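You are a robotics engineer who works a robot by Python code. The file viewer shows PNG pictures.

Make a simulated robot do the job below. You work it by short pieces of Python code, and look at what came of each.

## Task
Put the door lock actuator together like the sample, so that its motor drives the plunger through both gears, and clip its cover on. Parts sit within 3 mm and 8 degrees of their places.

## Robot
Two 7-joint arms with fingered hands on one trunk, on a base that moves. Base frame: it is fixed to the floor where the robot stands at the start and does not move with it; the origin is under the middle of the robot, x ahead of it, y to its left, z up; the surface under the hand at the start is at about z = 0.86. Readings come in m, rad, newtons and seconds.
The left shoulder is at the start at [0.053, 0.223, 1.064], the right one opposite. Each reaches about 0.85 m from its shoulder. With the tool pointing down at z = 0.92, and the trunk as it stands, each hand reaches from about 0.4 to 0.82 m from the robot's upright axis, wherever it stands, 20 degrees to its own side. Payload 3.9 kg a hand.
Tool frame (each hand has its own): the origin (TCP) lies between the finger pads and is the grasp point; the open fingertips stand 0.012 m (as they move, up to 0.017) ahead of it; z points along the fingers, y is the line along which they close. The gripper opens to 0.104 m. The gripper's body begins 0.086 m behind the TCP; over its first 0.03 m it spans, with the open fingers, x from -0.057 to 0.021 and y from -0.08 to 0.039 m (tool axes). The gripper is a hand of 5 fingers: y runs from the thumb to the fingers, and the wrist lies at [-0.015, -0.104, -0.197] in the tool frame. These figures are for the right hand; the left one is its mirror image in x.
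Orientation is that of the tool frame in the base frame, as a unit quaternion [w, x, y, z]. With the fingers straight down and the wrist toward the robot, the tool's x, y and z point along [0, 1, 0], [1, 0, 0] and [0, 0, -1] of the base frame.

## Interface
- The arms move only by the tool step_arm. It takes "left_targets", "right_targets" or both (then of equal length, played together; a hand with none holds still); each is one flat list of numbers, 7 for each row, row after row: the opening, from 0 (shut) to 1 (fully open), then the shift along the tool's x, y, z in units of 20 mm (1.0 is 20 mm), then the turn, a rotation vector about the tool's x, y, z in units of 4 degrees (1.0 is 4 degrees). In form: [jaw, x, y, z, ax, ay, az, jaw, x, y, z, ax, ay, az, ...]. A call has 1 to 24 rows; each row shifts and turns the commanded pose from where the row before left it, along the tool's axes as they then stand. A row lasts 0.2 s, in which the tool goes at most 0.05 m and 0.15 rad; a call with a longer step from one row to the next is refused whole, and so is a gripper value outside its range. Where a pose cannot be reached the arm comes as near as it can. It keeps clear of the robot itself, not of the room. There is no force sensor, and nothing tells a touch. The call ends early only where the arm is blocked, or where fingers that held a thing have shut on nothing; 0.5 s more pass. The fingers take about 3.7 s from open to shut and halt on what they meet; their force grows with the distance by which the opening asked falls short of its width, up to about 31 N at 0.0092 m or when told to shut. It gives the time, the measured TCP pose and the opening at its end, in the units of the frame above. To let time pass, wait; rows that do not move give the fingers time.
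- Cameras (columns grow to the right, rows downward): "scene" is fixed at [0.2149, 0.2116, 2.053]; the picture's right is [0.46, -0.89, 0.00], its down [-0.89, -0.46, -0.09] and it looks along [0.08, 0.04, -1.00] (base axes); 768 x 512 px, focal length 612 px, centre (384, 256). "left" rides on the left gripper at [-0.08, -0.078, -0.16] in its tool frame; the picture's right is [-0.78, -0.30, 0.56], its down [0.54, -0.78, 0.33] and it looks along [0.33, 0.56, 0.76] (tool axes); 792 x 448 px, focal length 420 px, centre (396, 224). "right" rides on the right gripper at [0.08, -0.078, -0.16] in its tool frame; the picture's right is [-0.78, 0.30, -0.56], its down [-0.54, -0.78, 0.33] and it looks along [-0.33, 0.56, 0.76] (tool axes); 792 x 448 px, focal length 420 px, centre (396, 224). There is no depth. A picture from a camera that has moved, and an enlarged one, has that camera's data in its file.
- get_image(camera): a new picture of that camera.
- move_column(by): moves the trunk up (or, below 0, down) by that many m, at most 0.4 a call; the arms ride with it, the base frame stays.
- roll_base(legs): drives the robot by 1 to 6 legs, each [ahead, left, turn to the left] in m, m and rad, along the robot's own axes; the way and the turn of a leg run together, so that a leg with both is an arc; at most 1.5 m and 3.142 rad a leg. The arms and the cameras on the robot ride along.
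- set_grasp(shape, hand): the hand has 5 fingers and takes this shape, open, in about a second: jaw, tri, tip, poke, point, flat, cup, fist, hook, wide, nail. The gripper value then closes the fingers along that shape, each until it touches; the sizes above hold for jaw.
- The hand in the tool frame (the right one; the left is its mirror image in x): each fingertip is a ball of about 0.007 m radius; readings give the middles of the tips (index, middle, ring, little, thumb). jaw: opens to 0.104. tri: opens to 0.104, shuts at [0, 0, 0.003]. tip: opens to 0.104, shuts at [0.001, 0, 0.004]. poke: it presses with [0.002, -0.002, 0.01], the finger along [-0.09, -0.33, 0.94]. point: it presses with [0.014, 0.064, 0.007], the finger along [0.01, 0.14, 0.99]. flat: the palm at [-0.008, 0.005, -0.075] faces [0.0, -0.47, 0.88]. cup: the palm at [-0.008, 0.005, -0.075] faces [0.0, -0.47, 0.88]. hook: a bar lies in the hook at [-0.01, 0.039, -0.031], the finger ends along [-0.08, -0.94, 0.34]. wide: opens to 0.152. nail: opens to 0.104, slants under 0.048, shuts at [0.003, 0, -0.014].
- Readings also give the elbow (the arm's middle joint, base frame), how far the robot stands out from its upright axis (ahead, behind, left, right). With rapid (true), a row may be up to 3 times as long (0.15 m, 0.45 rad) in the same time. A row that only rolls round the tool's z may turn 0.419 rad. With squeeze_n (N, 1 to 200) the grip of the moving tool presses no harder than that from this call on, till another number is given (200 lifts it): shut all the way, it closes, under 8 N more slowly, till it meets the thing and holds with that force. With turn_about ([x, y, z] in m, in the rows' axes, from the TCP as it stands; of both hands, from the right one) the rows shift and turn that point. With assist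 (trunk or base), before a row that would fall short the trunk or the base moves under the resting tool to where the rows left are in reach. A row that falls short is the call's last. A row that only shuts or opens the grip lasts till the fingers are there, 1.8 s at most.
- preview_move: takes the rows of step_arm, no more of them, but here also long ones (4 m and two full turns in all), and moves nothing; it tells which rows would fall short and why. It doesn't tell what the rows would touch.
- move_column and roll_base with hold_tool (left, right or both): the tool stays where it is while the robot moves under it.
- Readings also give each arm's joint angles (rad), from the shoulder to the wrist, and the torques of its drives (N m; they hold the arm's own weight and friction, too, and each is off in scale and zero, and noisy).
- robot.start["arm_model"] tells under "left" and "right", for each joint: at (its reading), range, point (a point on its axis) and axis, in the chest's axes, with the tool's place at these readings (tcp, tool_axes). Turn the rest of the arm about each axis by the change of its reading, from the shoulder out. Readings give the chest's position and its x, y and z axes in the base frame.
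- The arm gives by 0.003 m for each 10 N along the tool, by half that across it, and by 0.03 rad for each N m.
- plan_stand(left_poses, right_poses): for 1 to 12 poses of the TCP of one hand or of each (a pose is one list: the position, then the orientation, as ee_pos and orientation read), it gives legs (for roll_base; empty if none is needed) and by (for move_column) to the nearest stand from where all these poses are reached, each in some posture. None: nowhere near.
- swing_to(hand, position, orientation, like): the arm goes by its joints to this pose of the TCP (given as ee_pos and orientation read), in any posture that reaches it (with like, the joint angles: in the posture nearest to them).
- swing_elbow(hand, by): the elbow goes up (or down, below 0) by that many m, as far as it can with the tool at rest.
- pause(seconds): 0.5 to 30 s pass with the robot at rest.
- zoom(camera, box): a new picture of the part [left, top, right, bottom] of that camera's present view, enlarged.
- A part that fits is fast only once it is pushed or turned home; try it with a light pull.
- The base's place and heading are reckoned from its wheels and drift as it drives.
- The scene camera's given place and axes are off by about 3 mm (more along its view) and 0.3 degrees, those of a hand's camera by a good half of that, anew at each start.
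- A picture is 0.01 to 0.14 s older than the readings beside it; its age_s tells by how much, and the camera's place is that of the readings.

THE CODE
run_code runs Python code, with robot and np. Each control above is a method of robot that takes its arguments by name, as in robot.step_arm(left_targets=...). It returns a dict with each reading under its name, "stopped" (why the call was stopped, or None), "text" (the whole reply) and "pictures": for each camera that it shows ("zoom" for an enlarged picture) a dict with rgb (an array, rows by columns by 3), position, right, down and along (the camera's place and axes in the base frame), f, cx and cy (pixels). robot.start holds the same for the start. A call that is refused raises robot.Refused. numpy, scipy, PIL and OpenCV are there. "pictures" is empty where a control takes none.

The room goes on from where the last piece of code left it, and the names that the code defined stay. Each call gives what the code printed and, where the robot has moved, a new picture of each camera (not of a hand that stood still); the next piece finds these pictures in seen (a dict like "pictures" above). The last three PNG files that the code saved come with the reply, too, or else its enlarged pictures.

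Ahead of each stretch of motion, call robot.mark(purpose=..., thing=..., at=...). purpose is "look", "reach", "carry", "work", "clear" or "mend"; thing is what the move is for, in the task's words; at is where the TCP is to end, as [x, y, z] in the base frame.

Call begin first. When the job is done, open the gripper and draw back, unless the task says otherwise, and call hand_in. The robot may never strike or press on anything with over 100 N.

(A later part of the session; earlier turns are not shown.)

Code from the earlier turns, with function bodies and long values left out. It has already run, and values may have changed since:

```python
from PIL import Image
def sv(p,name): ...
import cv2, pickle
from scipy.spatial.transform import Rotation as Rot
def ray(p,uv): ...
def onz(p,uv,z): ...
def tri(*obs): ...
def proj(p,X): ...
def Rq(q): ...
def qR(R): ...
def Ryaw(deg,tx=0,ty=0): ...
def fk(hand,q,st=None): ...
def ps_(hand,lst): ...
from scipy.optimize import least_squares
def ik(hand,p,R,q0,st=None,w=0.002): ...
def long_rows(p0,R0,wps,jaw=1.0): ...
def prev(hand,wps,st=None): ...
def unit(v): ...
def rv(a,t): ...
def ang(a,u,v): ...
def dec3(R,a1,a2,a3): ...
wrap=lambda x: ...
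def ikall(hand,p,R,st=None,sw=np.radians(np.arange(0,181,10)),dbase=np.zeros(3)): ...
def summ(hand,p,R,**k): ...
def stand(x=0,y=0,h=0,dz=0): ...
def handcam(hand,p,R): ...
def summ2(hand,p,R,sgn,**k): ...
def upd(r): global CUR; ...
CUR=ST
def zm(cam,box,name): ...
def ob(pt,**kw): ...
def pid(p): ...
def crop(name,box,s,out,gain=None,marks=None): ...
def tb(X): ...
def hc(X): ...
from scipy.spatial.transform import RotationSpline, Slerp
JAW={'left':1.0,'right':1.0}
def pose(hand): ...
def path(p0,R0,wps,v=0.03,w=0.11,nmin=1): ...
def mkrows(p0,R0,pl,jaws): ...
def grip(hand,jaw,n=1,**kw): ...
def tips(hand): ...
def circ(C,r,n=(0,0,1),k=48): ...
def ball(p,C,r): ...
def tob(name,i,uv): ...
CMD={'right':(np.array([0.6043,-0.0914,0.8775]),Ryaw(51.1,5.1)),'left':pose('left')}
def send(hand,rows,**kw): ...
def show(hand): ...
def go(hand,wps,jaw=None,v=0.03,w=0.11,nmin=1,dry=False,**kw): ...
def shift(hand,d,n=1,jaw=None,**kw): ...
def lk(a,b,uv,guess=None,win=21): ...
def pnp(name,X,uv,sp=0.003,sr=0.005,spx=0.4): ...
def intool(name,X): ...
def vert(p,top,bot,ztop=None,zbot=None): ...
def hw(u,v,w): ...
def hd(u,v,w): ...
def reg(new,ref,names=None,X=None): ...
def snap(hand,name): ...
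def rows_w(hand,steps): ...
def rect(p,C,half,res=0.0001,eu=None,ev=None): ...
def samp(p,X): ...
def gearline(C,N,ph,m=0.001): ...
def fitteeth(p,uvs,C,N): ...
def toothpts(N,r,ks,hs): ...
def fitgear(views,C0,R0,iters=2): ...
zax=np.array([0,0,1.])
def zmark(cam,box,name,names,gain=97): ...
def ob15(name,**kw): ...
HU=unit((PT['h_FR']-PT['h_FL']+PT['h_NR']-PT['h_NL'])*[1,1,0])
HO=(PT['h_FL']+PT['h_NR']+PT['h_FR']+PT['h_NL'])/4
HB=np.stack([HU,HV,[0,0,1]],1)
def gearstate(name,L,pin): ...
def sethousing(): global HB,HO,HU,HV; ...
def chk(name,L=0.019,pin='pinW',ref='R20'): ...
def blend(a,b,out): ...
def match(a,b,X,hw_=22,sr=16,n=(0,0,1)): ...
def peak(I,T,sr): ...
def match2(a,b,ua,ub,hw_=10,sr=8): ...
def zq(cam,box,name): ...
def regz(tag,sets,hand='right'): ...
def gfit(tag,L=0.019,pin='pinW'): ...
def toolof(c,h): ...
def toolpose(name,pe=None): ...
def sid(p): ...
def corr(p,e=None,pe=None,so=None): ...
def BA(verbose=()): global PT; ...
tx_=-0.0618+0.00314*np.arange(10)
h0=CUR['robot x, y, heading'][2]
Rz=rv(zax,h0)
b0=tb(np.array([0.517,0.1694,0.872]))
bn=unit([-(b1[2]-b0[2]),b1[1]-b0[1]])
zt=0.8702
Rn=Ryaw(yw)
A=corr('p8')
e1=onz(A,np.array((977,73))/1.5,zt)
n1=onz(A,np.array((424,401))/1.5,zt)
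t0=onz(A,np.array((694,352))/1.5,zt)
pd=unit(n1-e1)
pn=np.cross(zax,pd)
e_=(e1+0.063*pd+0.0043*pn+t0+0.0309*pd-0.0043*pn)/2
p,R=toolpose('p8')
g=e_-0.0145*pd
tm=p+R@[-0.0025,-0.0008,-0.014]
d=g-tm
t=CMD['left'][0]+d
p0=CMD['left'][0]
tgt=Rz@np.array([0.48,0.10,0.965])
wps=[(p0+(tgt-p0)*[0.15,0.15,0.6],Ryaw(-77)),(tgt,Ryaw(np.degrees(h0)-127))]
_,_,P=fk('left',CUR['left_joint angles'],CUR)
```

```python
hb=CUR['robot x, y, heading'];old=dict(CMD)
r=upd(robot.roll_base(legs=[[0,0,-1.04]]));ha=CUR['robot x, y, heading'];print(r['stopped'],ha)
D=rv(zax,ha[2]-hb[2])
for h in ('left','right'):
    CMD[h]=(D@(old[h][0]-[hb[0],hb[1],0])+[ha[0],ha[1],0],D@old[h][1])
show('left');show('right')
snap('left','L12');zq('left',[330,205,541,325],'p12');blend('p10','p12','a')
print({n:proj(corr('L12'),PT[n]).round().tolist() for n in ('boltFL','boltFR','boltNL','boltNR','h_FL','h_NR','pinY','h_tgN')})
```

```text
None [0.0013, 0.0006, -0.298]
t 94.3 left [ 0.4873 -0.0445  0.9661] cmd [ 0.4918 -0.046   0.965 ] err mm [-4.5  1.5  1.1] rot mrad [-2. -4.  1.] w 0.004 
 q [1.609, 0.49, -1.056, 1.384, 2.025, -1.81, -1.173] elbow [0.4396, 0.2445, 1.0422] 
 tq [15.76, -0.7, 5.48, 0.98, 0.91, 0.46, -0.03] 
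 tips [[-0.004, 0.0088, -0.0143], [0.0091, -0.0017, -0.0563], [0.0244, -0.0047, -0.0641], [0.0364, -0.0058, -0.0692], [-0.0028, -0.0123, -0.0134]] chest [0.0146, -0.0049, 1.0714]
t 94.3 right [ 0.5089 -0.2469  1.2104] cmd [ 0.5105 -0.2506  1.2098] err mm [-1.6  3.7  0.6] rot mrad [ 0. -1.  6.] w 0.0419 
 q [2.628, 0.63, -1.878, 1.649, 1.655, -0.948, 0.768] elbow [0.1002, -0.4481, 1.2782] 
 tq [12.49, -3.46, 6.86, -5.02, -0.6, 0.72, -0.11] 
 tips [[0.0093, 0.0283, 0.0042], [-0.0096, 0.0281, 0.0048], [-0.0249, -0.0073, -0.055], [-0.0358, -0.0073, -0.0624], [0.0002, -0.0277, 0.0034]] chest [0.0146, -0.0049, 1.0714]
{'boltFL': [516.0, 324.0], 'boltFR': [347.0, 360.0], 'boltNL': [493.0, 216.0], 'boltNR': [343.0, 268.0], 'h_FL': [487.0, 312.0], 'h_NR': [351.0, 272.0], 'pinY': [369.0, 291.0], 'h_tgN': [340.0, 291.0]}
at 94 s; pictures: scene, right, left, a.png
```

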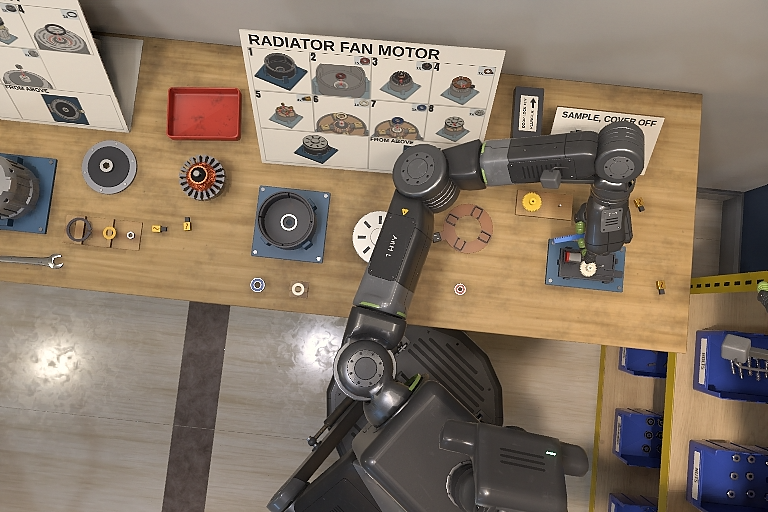

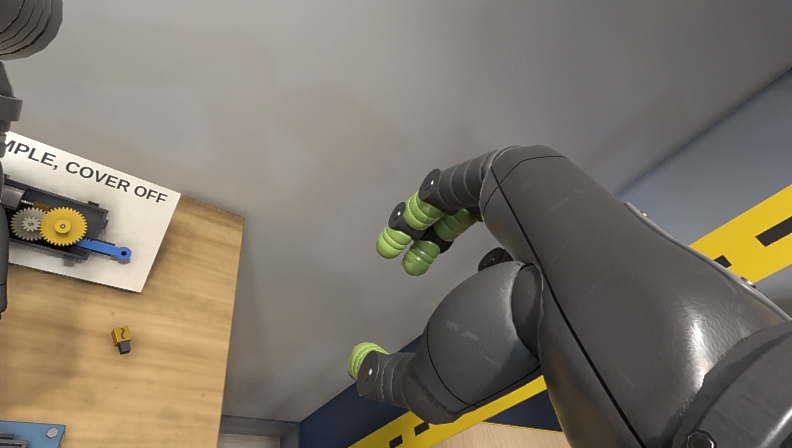

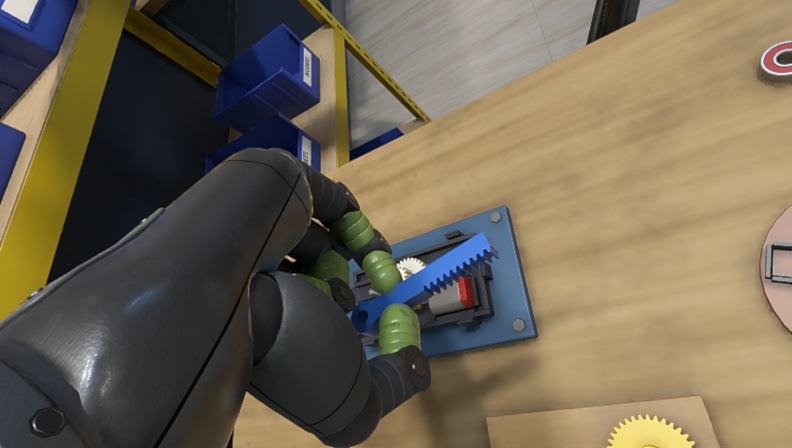

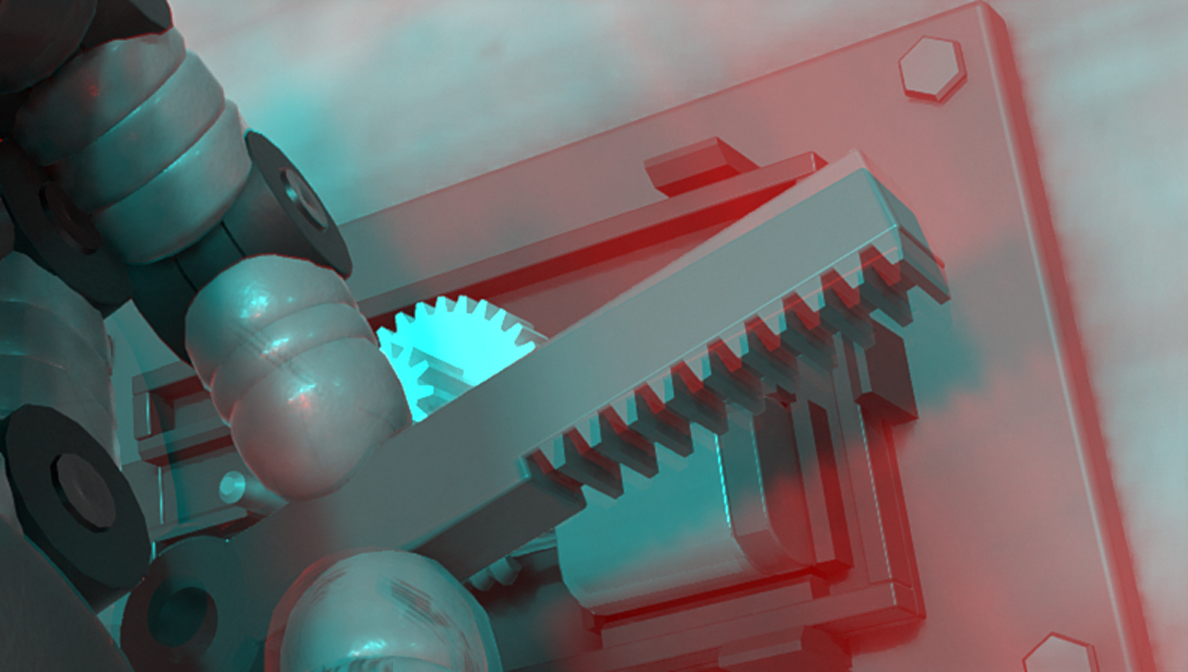

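```python
zmark('left',[330,205,541,325],'p12',PT,99)
zmark('left',[440,290,720,448],'q12',PT,99)
zm('scene',[541,214,631,274],'p12s');crop('p12s',(40,100,440,330),3,'p12s',99.5)
```

```text
p12 {'boltFL': [1046.0, 665.0], 'boltNL': [917.0, 60.0], 'boltNR': [78.0, 354.0], 'h_FL': [885.0, 600.0], 'h_NL': [802.0, 148.0], 'h_NR': [123.0, 374.0], 'h_clA': [789.0, 641.0], 'h_clB': [708.0, 660.0], 'h_clC': [706.0, 650.0], 'h_clD': [788.0, 632.0], 'h_faA': [797.0, 574.0], 'h_faB': [591.0, 625.0], 'h_frA': [583.0, 622.0], 'h_frB': [573.0, 624.0], 'h_frC': [557.0, 508.0], 'h_frD': [566.0, 504.0], 'h_rrA': [823.0, 553.0], 'h_rrB': [804.0, 556.0], 'h_tgF': [60.0, 572.0], 'h_tgN': [57.0, 481.0], 'pinW': [369.0, 389.0], 'pinY': [220.0, 480.0]}
q12 {'bBL': [1091.0, 442.0], 'bBR': [185.0, 537.0], 'boltFL': [323.0, 145.0], 'h_FL': [201.0, 95.0], 'h_clA': [128.0, 127.0], 'h_clB': [67.0, 141.0], 'h_clC': [66.0, 134.0], 'h_clD': [128.0, 120.0], 'h_faA': [135.0, 76.0], 'h_rrA': [155.0, 60.0], 'h_rrB': [140.0, 62.0]}
at 94 s; pictures: p12.png, q12.png, p12s.png
```

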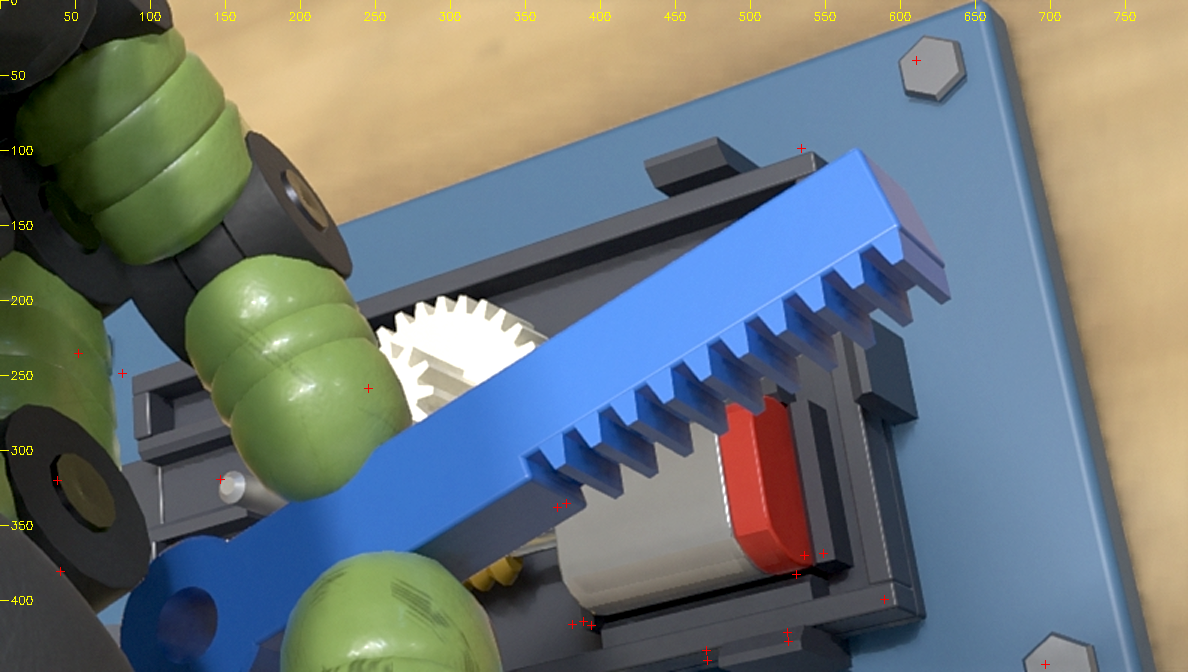

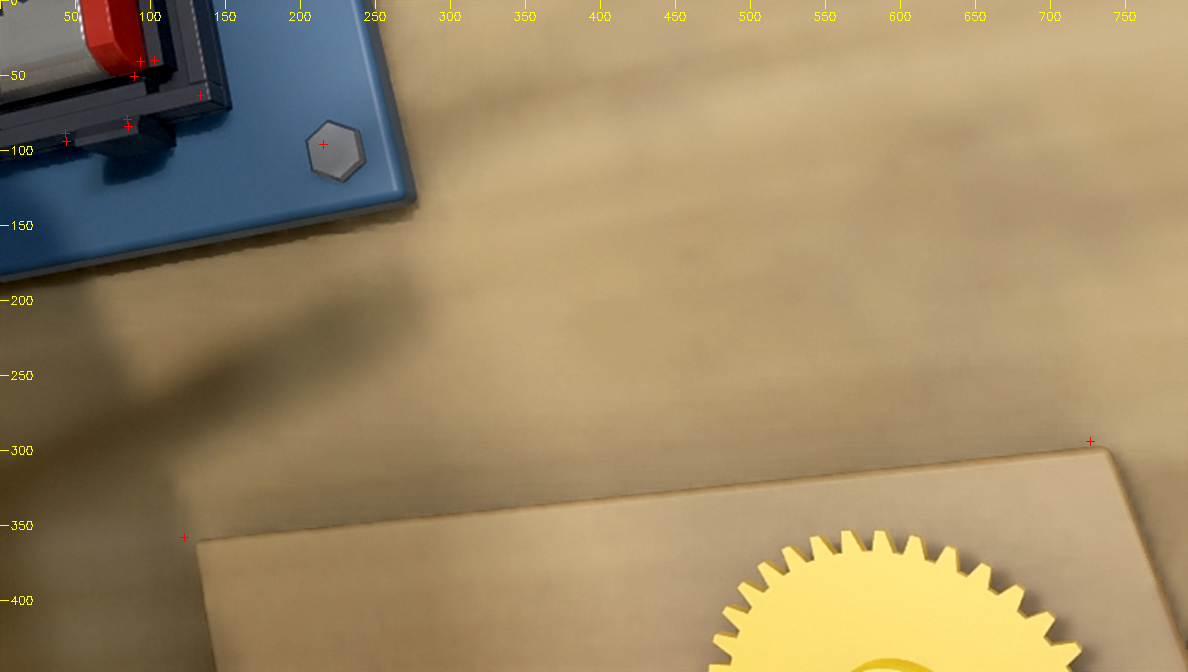

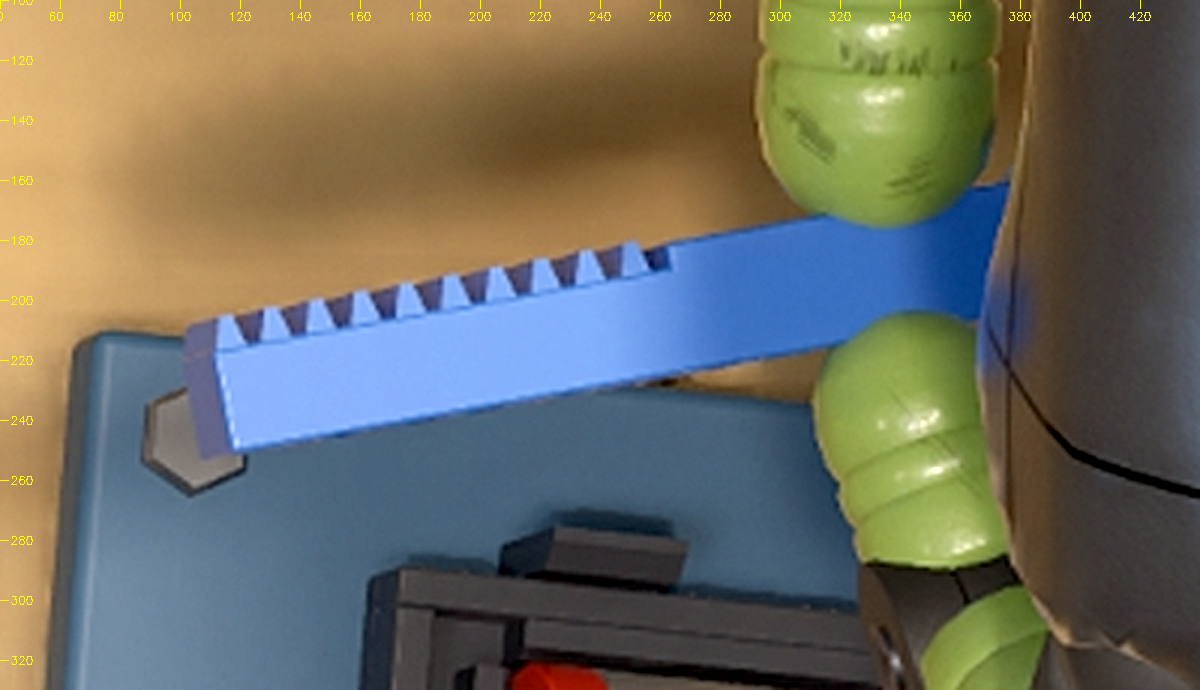

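```python
ob15('p12',boltNL=(929,66),h_NL=(813,152),h_NR=(132,378),pinY=(230,486),h_FL=(897,607))
ob15('q12',boltFL=(334,151),bBL=(1106,450),bBR=(198,543))
BA(['pinY','yellow','h_FL','h_NR'])
def fitbody(views,C0,R0,sp=3,sr=10):
    def f(x):
        R=Rot.from_rotvec(x[3:]*0.01).as_matrix()@R0;C=C0+x[:3]*1e-3
        return np.r_[np.concatenate([(proj(p,C+Pm@R.T)-uv).ravel()/s for p,Pm,uv,s in views]),x[:3]/sp,x[3:]/sr]
    s=least_squares(f,np.zeros(6),loss='soft_l1');print('rms',np.sqrt((s.fun[:-6]**2).mean()).round(2),'sd',np.sqrt(np.diag(np.linalg.inv(s.jac.T@s.jac))).round(2))
    return C0+s.x[:3]*1e-3,Rot.from_rotvec(s.x[3:]*0.01).as_matrix()@R0
hm=lambda *n:np.array([hc(PT[k]) for k in n])/1000
Cs,Gs=fitbody([(corr('s20'),hm('h_NR','h_FR','h_NL','pinW'),np.array([(445,387),(553,229),(157,133),(379,189)]),1),(corr('s0f'),hm('h_NR','h_FR','pinW'),np.array([(471,357),(563,62),(171.5,233)]),1),(corr('s0d'),hm('h_NR','h_FR','h_NL','pinW'),np.array([(532,412),(611,170),(36,361),(331,335)]),1)],PT['s_white'],rv(HU,0.6)@HB,50,100)
print('sample eye',(PT['s_eye']-Cs)@Gs*1000,'yellow',(PT['s_yellow']-Cs)@Gs*1000)
for nm_,uv in [('s20',(549,400)),('s0f',(661.5,307.5)),('s0d',(694,362))]:
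    o,d=ray(corr(nm_),uv);o=(o-Cs)@Gs;d=d@Gs;print((o+d*(0.0025-o[2])/d[2])*1000)
PMp=np.array([[-0.0628,-0.0042,0],[-0.0628,0.0028,0],[-0.0309,0.0043,0],[-0.0309,0.0043,-0.009],[tx_[0],0.0052,-0.009],[tx_[9],0.0052,-0.009],[tx_[0],0.0052,0],[tx_[9],0.0052,0],[0,0,0]])
u9=np.array([(865,166),(900,249),(521,480),(580,515),(952,330),(613,507),(896,284),(548,471),(179,608)])/1.5
u12=np.array([(858,148),(897,226),(529,475),(585,506),(948,300),(618,496),(896,261),(559,464),(187,622)])/1.5
i12=[0,1,2,6,7];s12=np.array([(233,451),(215,353),(669,243),(226,315),(630,242)])/3+[40,100]
G0=rv(zax,np.radians(15));C,G=fitbody([(corr('p9'),PMp,u9,1)],e_,G0);print(C,np.degrees(Rot.from_matrix(G0.T@G).as_rotvec()))
p,R=toolpose('p9');Cp=R.T@(C-p);Gp=R.T@G;print(Cp)
p,R=toolpose('p12');C,G=fitbody([(corr('p12'),PMp,u12,1),(corr('p12s'),PMp[i12],s12,0.7)],p+R@Cp,R@Gp)
print(np.degrees(Rot.from_matrix((R@Gp).T@G).as_rotvec()),G[:,2]);Cp=R.T@(C-p);Gp=R.T@G;print(Cp,((np.array(CUR['left_fingertips'])[[0,4]]-Cp)@Gp*1000).round(1))
OFF=p-CMD['left'][0];ROFF=R@CMD['left'][1].T;print(OFF,Rot.from_matrix(ROFF).as_rotvec())
Rpl=HB@Gp.T;tpl=hw(82,-11,2.5)-Rpl@Cp;print(tpl,np.degrees(np.arctan2(Rpl[1,1],Rpl[0,1])),Rpl[:,2])
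summ('left',tpl,Rpl,st=CUR)
Rc=ROFF.T@Rpl;tc=tpl-OFF;p0,R0=CMD['left']
wps=[(tc+hd(-10,10,60),Slerp([0,1],Rot.from_matrix([R0,Rc]))(0.85).as_matrix()),(tc+hd(1,0,35),Rc),(tc+hd(1,0,14),Rc)]
go('left',wps+[(tc,Rc)],dry=True);
```

```text
rms 0.6 big [] tips [-0.3 -1.1 -0.4 -0.3  0.9  1.1 -0.4 -0.1  0.2 -0.   0.1  0.4 -0.4  0.3 -0.7 -0.5  0.5 -0.7]
{'scene': [1.0, -0.7, -1.8, -0.4, 1.1, 7.1], 'left': [0.1, -1.1, 0.5, -0.1, 1.4, -2.1], 'right': [-0.9, -0.1, -2.6, 0.3, 0.1, -1.3]} {0.7: array([-0.    , -0.0012,  0.    ,  0.0019]), -0.3: array([-0.0005, -0.0015,  0.0003,  0.0001])}
{('left', 0.0): [0.0, -0.2, 0.4, -0.0, 0.0, -0.1], ('left', 58.7): [-0.0, -0.3, 0.1, 0.2, -0.1, -0.4], ('left', 62.6): [0.2, 0.1, -0.2, 0.0, 0.3, 0.2], ('left', 94.3): [-0.1, -0.1, -0.1, -0.1, 0.0, -0.0], ('right', 0.0): [0.2, 0.5, -1.0, -0.5, -0.5, -0.9], ('right', 7.7): [-0.6, -0.1, 0.7, -1.0, 0.1, 0.5], ('right', 11.0): [-0.5, -0.9, -0.3, 0.4, -0.3, -0.0], ('right', 12.3): [0.3, -0.6, 0.4, 0.0, 0.1, 0.7], ('right', 27.4): [-0.4, 0.6, -0.2, -0.1, -0.1, -0.2], ('right', 41.4): [0.4, 0.5, 0.1, 0.0, 0.2, -0.9], ('right', 48.1): [0.6, 0.8, -0.3, 0.6, 0.7, 0.7]}
pinY [ 0.4756 -0.1236  0.8964]
yellow [0.5287 0.0477 0.8926]
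h_FL [ 0.4752 -0.0424  0.8775]
h_NR [ 0.4608 -0.1611  0.8776]
rms 0.79 sd [0.13 0.07 0.22 0.39 0.51 0.23]
sample eye [ 80.6425 -11.1064   4.0948] yellow [23.2158 -0.3324 21.0497]
[ 81.6434 -11.2389   2.5   ]
[ 81.1392 -11.8523   2.5   ]
[ 81.2234 -11.6788   2.5   ]
rms 1.08 sd [0.25 0.17 0.45 1.33 1.16 0.62]
[0.2583 0.2953 0.8702] [ 4.9191 -0.2901 -2.3125]
[ 0.0124 -0.0017 -0.0169]
rms 1.1 sd [0.1  0.11 0.3  1.06 1.34 0.24]
[-2.7742 -1.2866  3.5698] [-0.056  -0.0003  0.9984]
[ 0.0124 -0.0029 -0.0163] [[-16.7 -11.4  -1.1]
 [-15.1   9.6  -2.9]]
[-0.0055  0.      0.0013] [-0.0004 -0.0042  0.001 ]
[ 0.4792 -0.1713  0.8641] -160.24668384139875 [-0.05    0.0138 -0.9987]
    sw [50, 60, 70, 80, 90, 100, 110, 120, 130] best 100 [ 1.77  0.06 -1.74  0.84  2.4  -1.63 -1.74] 0.38 [0.43 0.1  1.08]
8 rows; every row is in reach
left fingertips at the last pose, as now bent (base frame): [[0.473, -0.169, 0.878], [0.489, -0.179, 0.92], [0.497, -0.193, 0.927], [0.502, -0.204, 0.931], [0.492, -0.163, 0.877]]
at 94 s; pictures: scene
```

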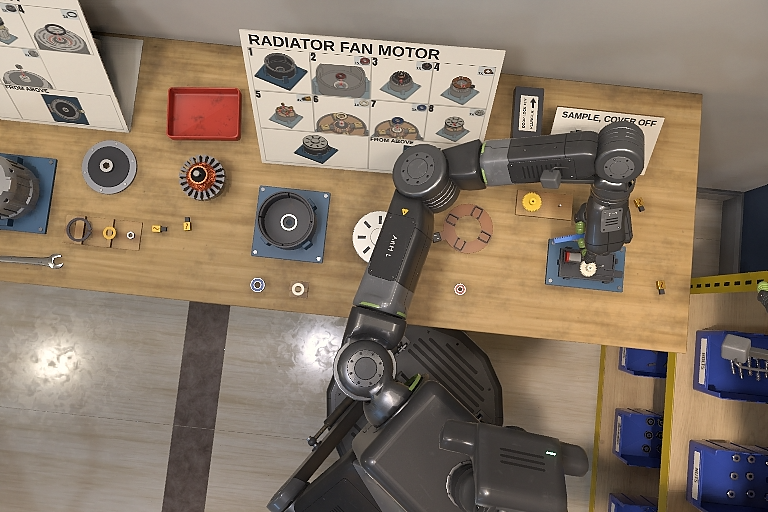

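```python
wps[-1]=(tc+hd(0.5,0,12),Rc)
go('left',wps)
snap('left','L13')
zmark('left',[330,205,541,325],'p13',PT,99)
zmark('left',[450,140,732,300],'q13',PT,99)
zm('scene',[577,245,649,293],'p13s');crop('p13s',(100,130,500,400),3,'p13s',99.5)
```

```text
t 96.9 left [ 0.4794 -0.1699  0.8761] cmd [ 0.4849 -0.1718  0.8748] err mm [-5.5  1.9  1.3] rot mrad [ 2. -7.  1.] w 0.0045 
 q [1.62, 0.056, -1.304, 0.852, 2.012, -1.799, -1.6] elbow [0.4294, 0.102, 1.0397] 
 tq [18.17, -1.19, 4.92, 1.79, 1.03, -0.05, -0.01] 
 tips [[-0.004, 0.0088, -0.0143], [0.0091, -0.0017, -0.0563], [0.0244, -0.0047, -0.0641], [0.0364, -0.0058, -0.0692], [-0.0028, -0.0123, -0.0134]] chest [0.0157, -0.0058, 1.0704]
p13 {'boltNR': [397.0, 324.0], 'h_NR': [519.0, 295.0], 'h_tgF': [474.0, 668.0], 'h_tgN': [422.0, 524.0], 'pinW': [1148.0, 41.0], 'pinY': [878.0, 299.0]}
q13 {'h_clB': [1061.0, 512.0], 'h_clC': [1051.0, 500.0], 'h_faA': [1113.0, 378.0], 'h_faB': [778.0, 556.0], 'h_frA': [751.0, 562.0], 'h_frB': [737.0, 569.0], 'h_frC': [636.0, 432.0], 'h_frD': [649.0, 422.0], 'h_rrA': [1140.0, 339.0], 'h_rrB': [1113.0, 349.0], 'pinW': [357.0, 303.0], 'pinY': [154.0, 497.0]}
at 97 s; pictures: scene, left, p13.png, q13.png, p13s.png
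```

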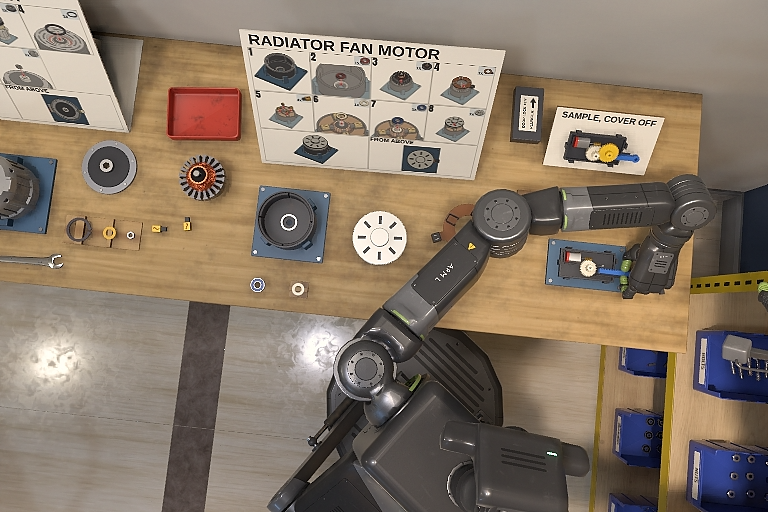

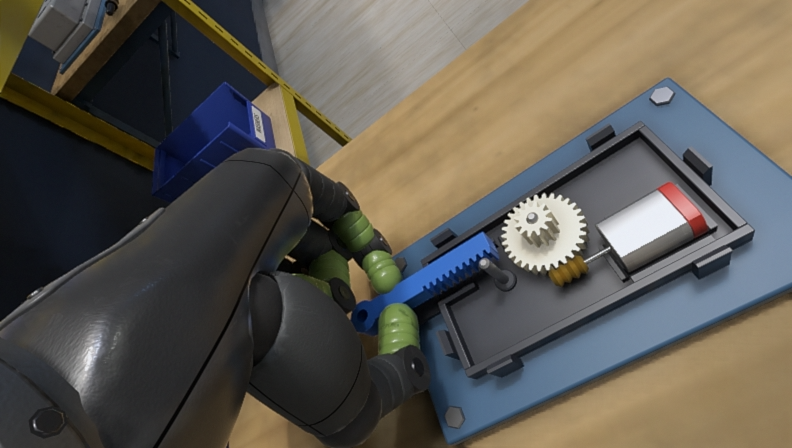

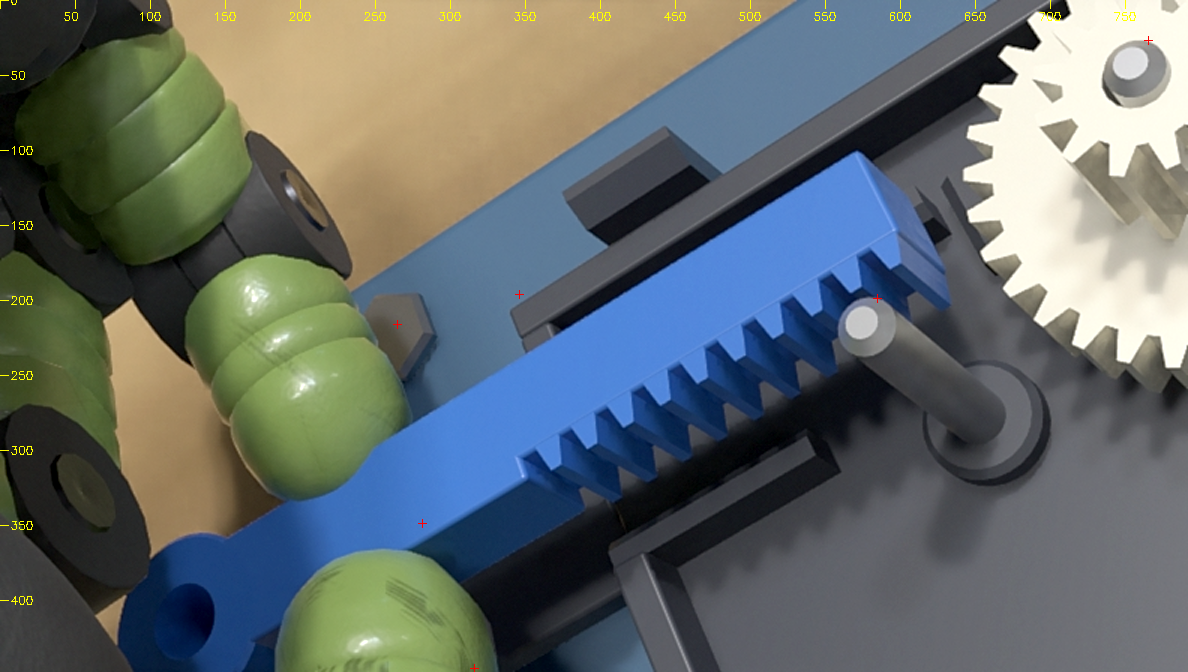

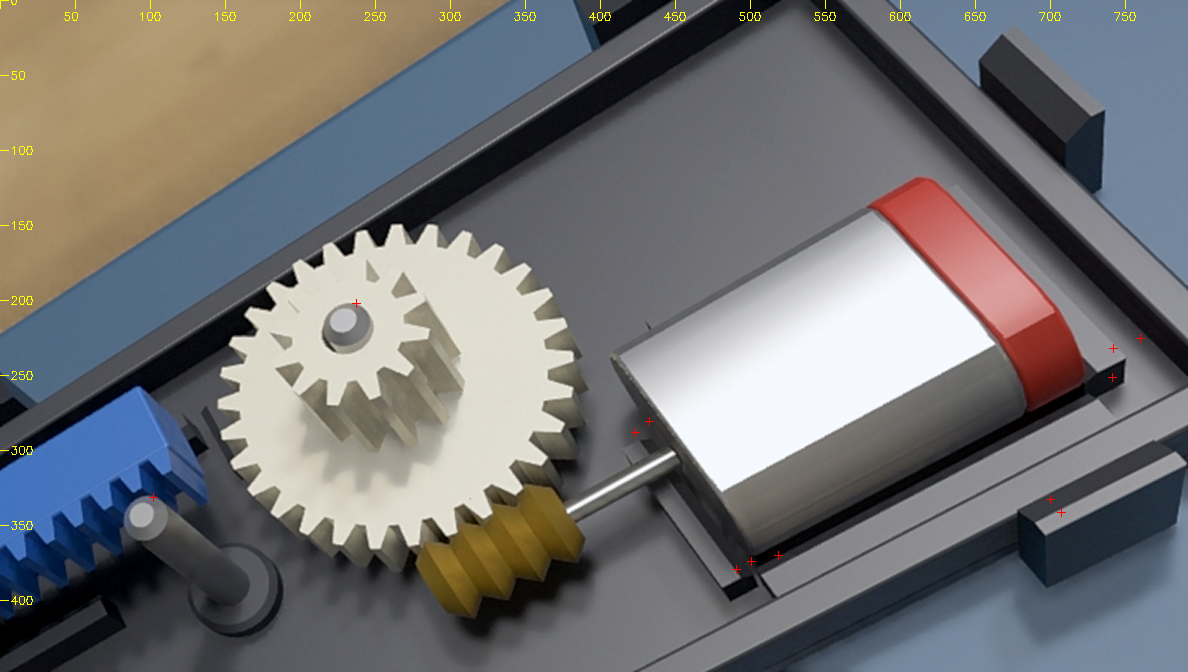

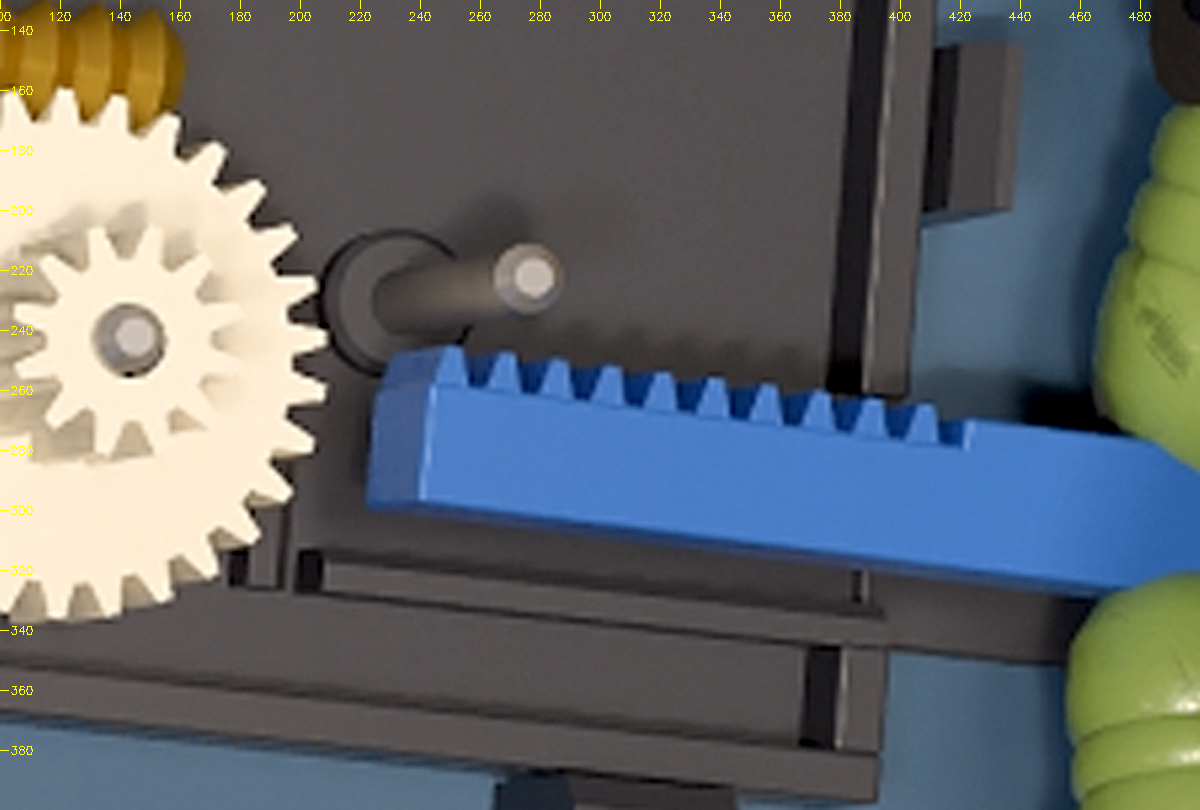

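```python
ob15('p13',pinW=(1130,63),pinY=(862,322),h_NR=(511,313));ob15('q13',h_clB=(1045,533),h_clC=(1035,521),h_rrA=(1125,359),h_faB=(762,574))
ob('boltNL',L13=(662,95.5));ob('boltFR',L13=(454,417.3));ob('h_FR',L13=(469,377.5))
BA(['pinY','pinW','yellow','h_FL','h_NR'])
u13=np.array([(858,151),(895,230),(524,474),(584,510),(946,305),(617,497),(896,266),(556,464),(184,621)])/1.5
i13=[0,1,2,6,7];s13=np.array([(421,502),(432,384),(968,420),(453,346),(925,403)])/3+[100,130]
PMs=np.vstack([PMp[i13],[[-0.0628,-0.0042,-0.009]]]);s13=np.vstack([s13,np.array([368,508])/3+[100,130]])
p,R=toolpose('p13');C,G=fitbody([(corr('p13'),PMp,u13,1),(corr('p13s'),PMs,s13,0.7)],p+R@Cp,R@Gp)
def pstate(C,G):
    print('eye',hc(C),'rot',np.degrees(Rot.from_matrix(HB.T@G).as_rotvec()).round(1),'bottom end',hc(C+G@[-0.0628,0,-0.009]),'bottom neck',hc(C+G@[-0.029,0,-0.009]))
pstate(C,G);Cp=R.T@(C-p);Gp=R.T@G;print(Cp)
A=corr('p13');S=corr('p13s');B=corr('h9a');H=corr('hs');f15=lambda *a:np.array(a)/1.5;f3=lambda *a:np.array(a)/3+[100,130]
X,e=tri((A,f15(807,429)),(B,f15(594,479)));print('far rib inner upper edge',hc(X),e)
X,e=tri((A,f15(814,444)),(B,f15(579,503)));print('far rib outer top',hc(X),e)
X,e=tri((A,f15(840,471)),(B,f15(559,519)));print('far rib outer foot',hc(X),e);zfl=X[2]
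print('near rib foot',hc(onz(B,f15(818,516),zfl)),hc(onz(B,f15(441,257),zfl)),'stop foot',hc(onz(B,f15(843,507),zfl)),hc(onz(B,f15(803,577),zfl)))
print('scene near rib foot',hc(onz(S,f3(299,549),zfl)),'stop',hc(onz(S,f3(290,520),zfl+0.002)))
```

```text
rms 0.61 big [] tips [-0.3 -1.1 -0.3 -0.3  0.9  1.1 -0.4 -0.1  0.2  0.   0.2  0.4 -0.4  0.2 -0.6 -0.5  0.5 -0.7]
{'scene': [0.7, -0.7, -2.5, -0.4, 1.0, 7.1], 'left': [0.3, -1.2, 0.4, -0.3, 0.2, -1.8], 'right': [-0.9, -0.1, -2.5, 0.3, 0.1, -1.3]} {0.7: array([-0.0003, -0.0009,  0.0001,  0.0017]), -0.3: array([-0.001 , -0.0007,  0.0003,  0.0001])}
{('left', 0.0): [0.1, -0.2, 0.3, -0.0, 0.1, -0.1], ('left', 58.7): [0.1, -0.3, 0.1, 0.2, 0.0, -0.5], ('left', 62.6): [0.1, 0.2, -0.3, -0.0, 0.3, 0.3], ('left', 94.3): [-0.5, 0.4, 0.3, -0.4, -0.1, 0.3], ('left', 96.9): [0.3, -0.7, -0.3, 0.3, -0.2, -0.3], ('right', 0.0): [0.2, 0.4, -1.1, -0.4, -0.4, -0.9], ('right', 7.7): [-0.5, -0.0, 0.7, -1.0, 0.1, 0.5], ('right', 11.0): [-0.4, -0.9, -0.3, 0.4, -0.3, -0.0], ('right', 12.3): [0.4, -0.6, 0.5, -0.0, 0.1, 0.7], ('right', 27.4): [-0.5, 0.6, -0.2, -0.1, -0.1, -0.4], ('right', 41.4): [0.3, 0.5, 0.1, 0.0, 0.1, -0.8], ('right', 48.1): [0.5, 0.9, -0.3, 0.6, 0.6, 0.7]}
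pinY [ 0.4757 -0.1237  0.8963]
pinW [ 0.4621 -0.104   0.8966]
yellow [0.5287 0.0478 0.8923]
h_FL [ 0.4752 -0.0424  0.8772]
h_NR [ 0.4609 -0.1611  0.8773]
rms 0.96 sd [0.12 0.07 0.21 0.5  1.19 0.24]
eye [ 81.8 -10.8  15.2] rot [ 0.5  0.5 -0.7] bottom end [18.9 -9.9  6.8] bottom neck [ 52.7 -10.3   6.5]
[ 0.0125 -0.0027 -0.0166]
far rib inner upper edge [35.  -6.2 -1.8] [np.float64(0.09), np.float64(0.09)]
far rib outer top [34.9 -4.2 -1.3] [np.float64(0.5), np.float64(0.5)]
far rib outer foot [35.1 -3.7 -5.8] [np.float64(0.12), np.float64(0.12)]
near rib foot [ 18.9 -16.2  -5.8] [ 53.  -15.7  -5.8] stop foot [ 17.6 -18.1  -5.8] [ 17.4 -11.1  -5.8]
scene near rib foot [ 19.3 -15.7  -5.8] stop [ 17.9 -14.2  -3.8]
at 97 s; pictures: none, as the robot has not moved
```

```python
def cmdfor(hand,name,Cb,Gb,Ct_,Gt_):
    p,R=toolpose(name);Rn_=Gt_@Gb.T;pn_=Ct_-Rn_@Cb
    return CMD[hand][0]+pn_-p,Rn_@R.T@CMD[hand][1]
t,Rc=cmdfor('left','p13',Cp,Gp,hw(81.1,-11.15,3.3),HB);print(t-CMD['left'][0])
pl=[(t+[0,0,z],Rc) for z in (0.009,0.0062,0.004,0.002,0.0)]
send('left',mkrows(*CMD['left'],pl,[0]*5));show('left')
SET13=[('p13',[330,205,541,325],[PT['pinW'],onz(corr('p13'),f15(666,127),HO[2]+.005),onz(corr('p13'),f15(985,425),HO[2]-.004)]),('q13',[450,140,732,300],[PT['h_clB'],PT['pinW'],PT['h_rrA'],onz(corr('q13'),f15(1007,30),HO[2]+.005),onz(corr('q13'),f15(915,178),HO[2]+.008)])]
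nm=regz('14',SET13,'left')
zm('left',[330,205,541,325],'p14');zm('scene',[577,245,649,293],'p14s')
def pfit(a,b):
    p,R=toolpose(a);C,G=p+R@Cp,R@Gp;pstate(C,G)
    ma=[match2('p13',a,u,u,14,14) for u in u13];ia=[i for i,m in enumerate(ma) if m[1]>0.7];ua=np.array([ma[i][0] for i in ia]);print('in-hand px',(ua-u13[ia]).round().tolist())
    pr=proj(corr(b),C+PMs@G.T);mb=[match2('p13s',b,u,v,9,7) for u,v in zip(s13,pr)];ib=[i for i,m in enumerate(mb) if m[1]>0.6];ub=np.array([mb[i][0] for i in ib]);print('scene px',(ub-pr[ib]).round().tolist())
    C,G=fitbody([(corr(a),PMp[ia],ua,1),(corr(b),PMs[ib],ub,0.7)],C,G);pstate(C,G);return C,G
C,G=pfit('p14','p14s')
```

```text
[-0.0008  0.0002 -0.012 ]
t 98.3 left [ 0.4797 -0.1697  0.8651] cmd [ 0.4841 -0.1716  0.8628] err mm [-4.4  1.9  2.3] rot mrad [ 3. -4. -3.] w 0.0049 
 q [1.593, 0.068, -1.302, 0.867, 2.002, -1.775, -1.606] elbow [0.4291, 0.105, 1.0293] 
 tq [17.03, -1.96, 3.91, 1.08, 0.6, 0.08, -0.13] 
 tips [[-0.004, 0.0088, -0.0143], [0.0091, -0.0017, -0.0563], [0.0244, -0.0047, -0.0641], [0.0364, -0.0058, -0.0692], [-0.003, -0.0118, -0.0147]] chest [0.0154, -0.0056, 1.0704]
n 6 rms 1.34 pe [ 0.1  1.  -0.1  2.6 -3.1  0.8]
eye [ 81.  -11.1   4. ] rot [ 0.1 -0.1 -0.2] bottom end [ 18.2 -10.8  -5.1] bottom neck [ 52.  -11.   -5.1]
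in-hand px [[-3.0, 0.0], [-3.0, -4.0], [-2.0, -1.0], [4.0, 0.0], [-1.0, -1.0], [-2.0, -1.0], [-2.0, -1.0], [-1.0, -1.0]]
scene px [[0.0, 1.0], [1.0, 0.0], [1.0, 1.0], [-0.0, 2.0]]
rms 1.55 sd [0.13 0.11 0.23 0.77 1.76 0.29]
eye [ 81.1 -11.3   3.8] rot [ 2.5  0.1 -0.3] bottom end [ 18.3 -10.6  -5.1] bottom neck [ 52.1 -10.8  -5.1]
at 98 s; pictures: scene, left, p14.png, p14s.png
```

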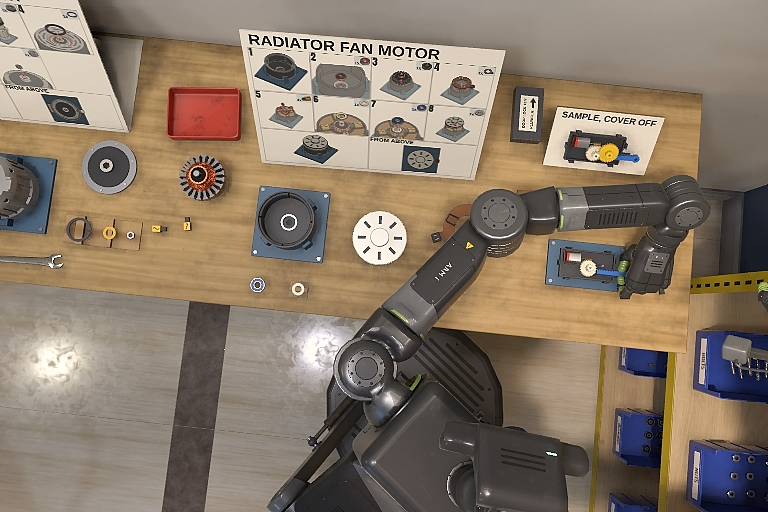

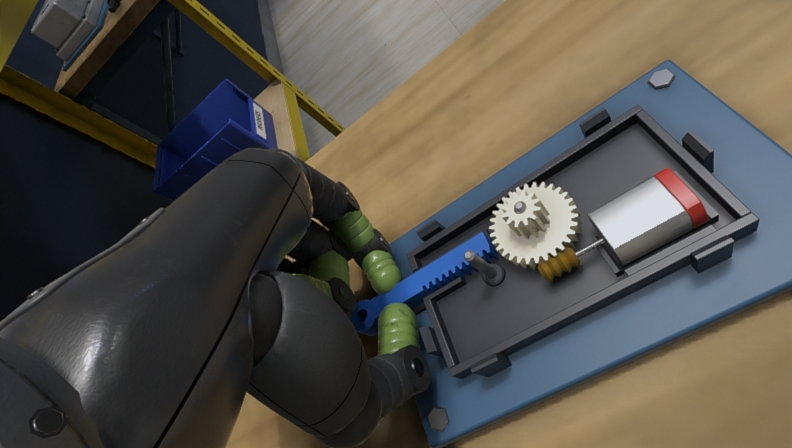

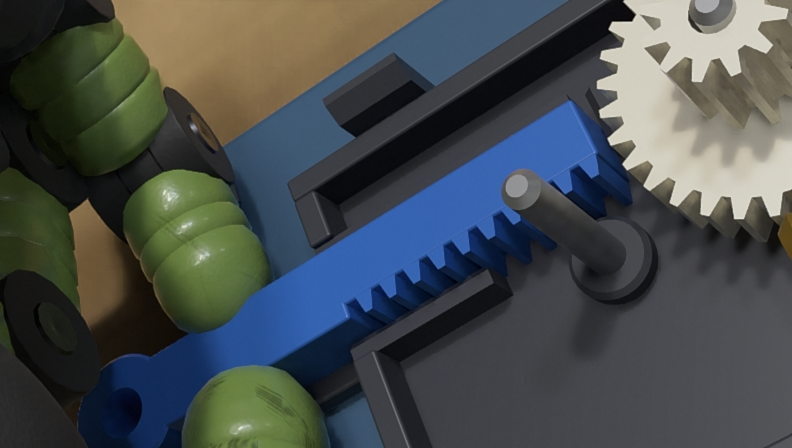

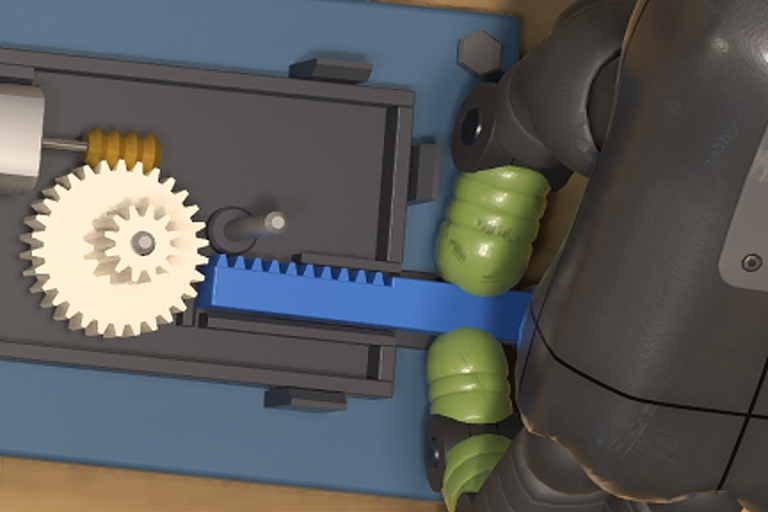

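```python
p0,R0=CMD['left']
robot.mark(purpose='clear',thing='plunger',at=(p0+OFF+[0,0,0.062]).tolist())
send('left',[[0.16,0,0,0,0,0,0]])
go('left',[(p0+[0,0,0.03],R0),(p0+hd(-6,3,62),R0)],jaw=0.3,v=0.02)
r=upd(robot.set_grasp(shape='tri',hand='left'));JAW['left']=1.0
snap('left','L15');zm('scene',[565,240,649,296],'hs3');zm('left',[345,230,556,350],'p15')
S=corr('hs3');im=rect(S,hw(45,-5,3.2),(0.05,0.025),0.0001).copy()
for u in range(0,95,5): X=int(500+(u-45)*10);cv2.line(im,(X,0),(X,12),(255,0,0),1);cv2.putText(im,str(u),(X-8,25),0,0.4,(255,255,0))
cv2.drawMarker(im,(500+361,250+62),(255,0,0),0,12,1)
Image.fromarray(im).save('c.png')
fitteeth(corr('q13'),np.array([(429,334),(424,362),(403,386),(370,399),(333,402),(299,393),(278,371),(416,304)])/1.5,PT['pinW'],12);
```

```text
t 101.2 left [ 0.4809 -0.1633  0.925 ] cmd [ 0.4848 -0.1649  0.9248] err mm [-3.9  1.6  0.2] rot mrad [ 3. -4. -3.] w 0.0303 
 q [1.689, 0.08, -1.271, 0.881, 2.066, -1.845, -1.538] elbow [0.4306, 0.1098, 1.06] 
 tq [18.54, -1.86, 5.17, 0.57, 1.01, -0.05, 0.0] 
 tips [[-0.0019, 0.0224, -0.0133], [0.0096, -0.0041, -0.0468], [0.0253, -0.0066, -0.0545], [0.0367, -0.0077, -0.0623], [-0.0027, -0.0231, -0.0147]] chest [0.0156, -0.0056, 1.0705]
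z,r [0.894  0.0066] res [-0.16  0.26  0.26 -0.12 -0.12  0.28  0.48 -0.89] ang [143.2 121.3  99.1  74.4  46.5  19.3  -5.2 172. ] phase -9.866378988514592
at 105 s; pictures: scene, left, hs3.png, p15.png, c.png
```

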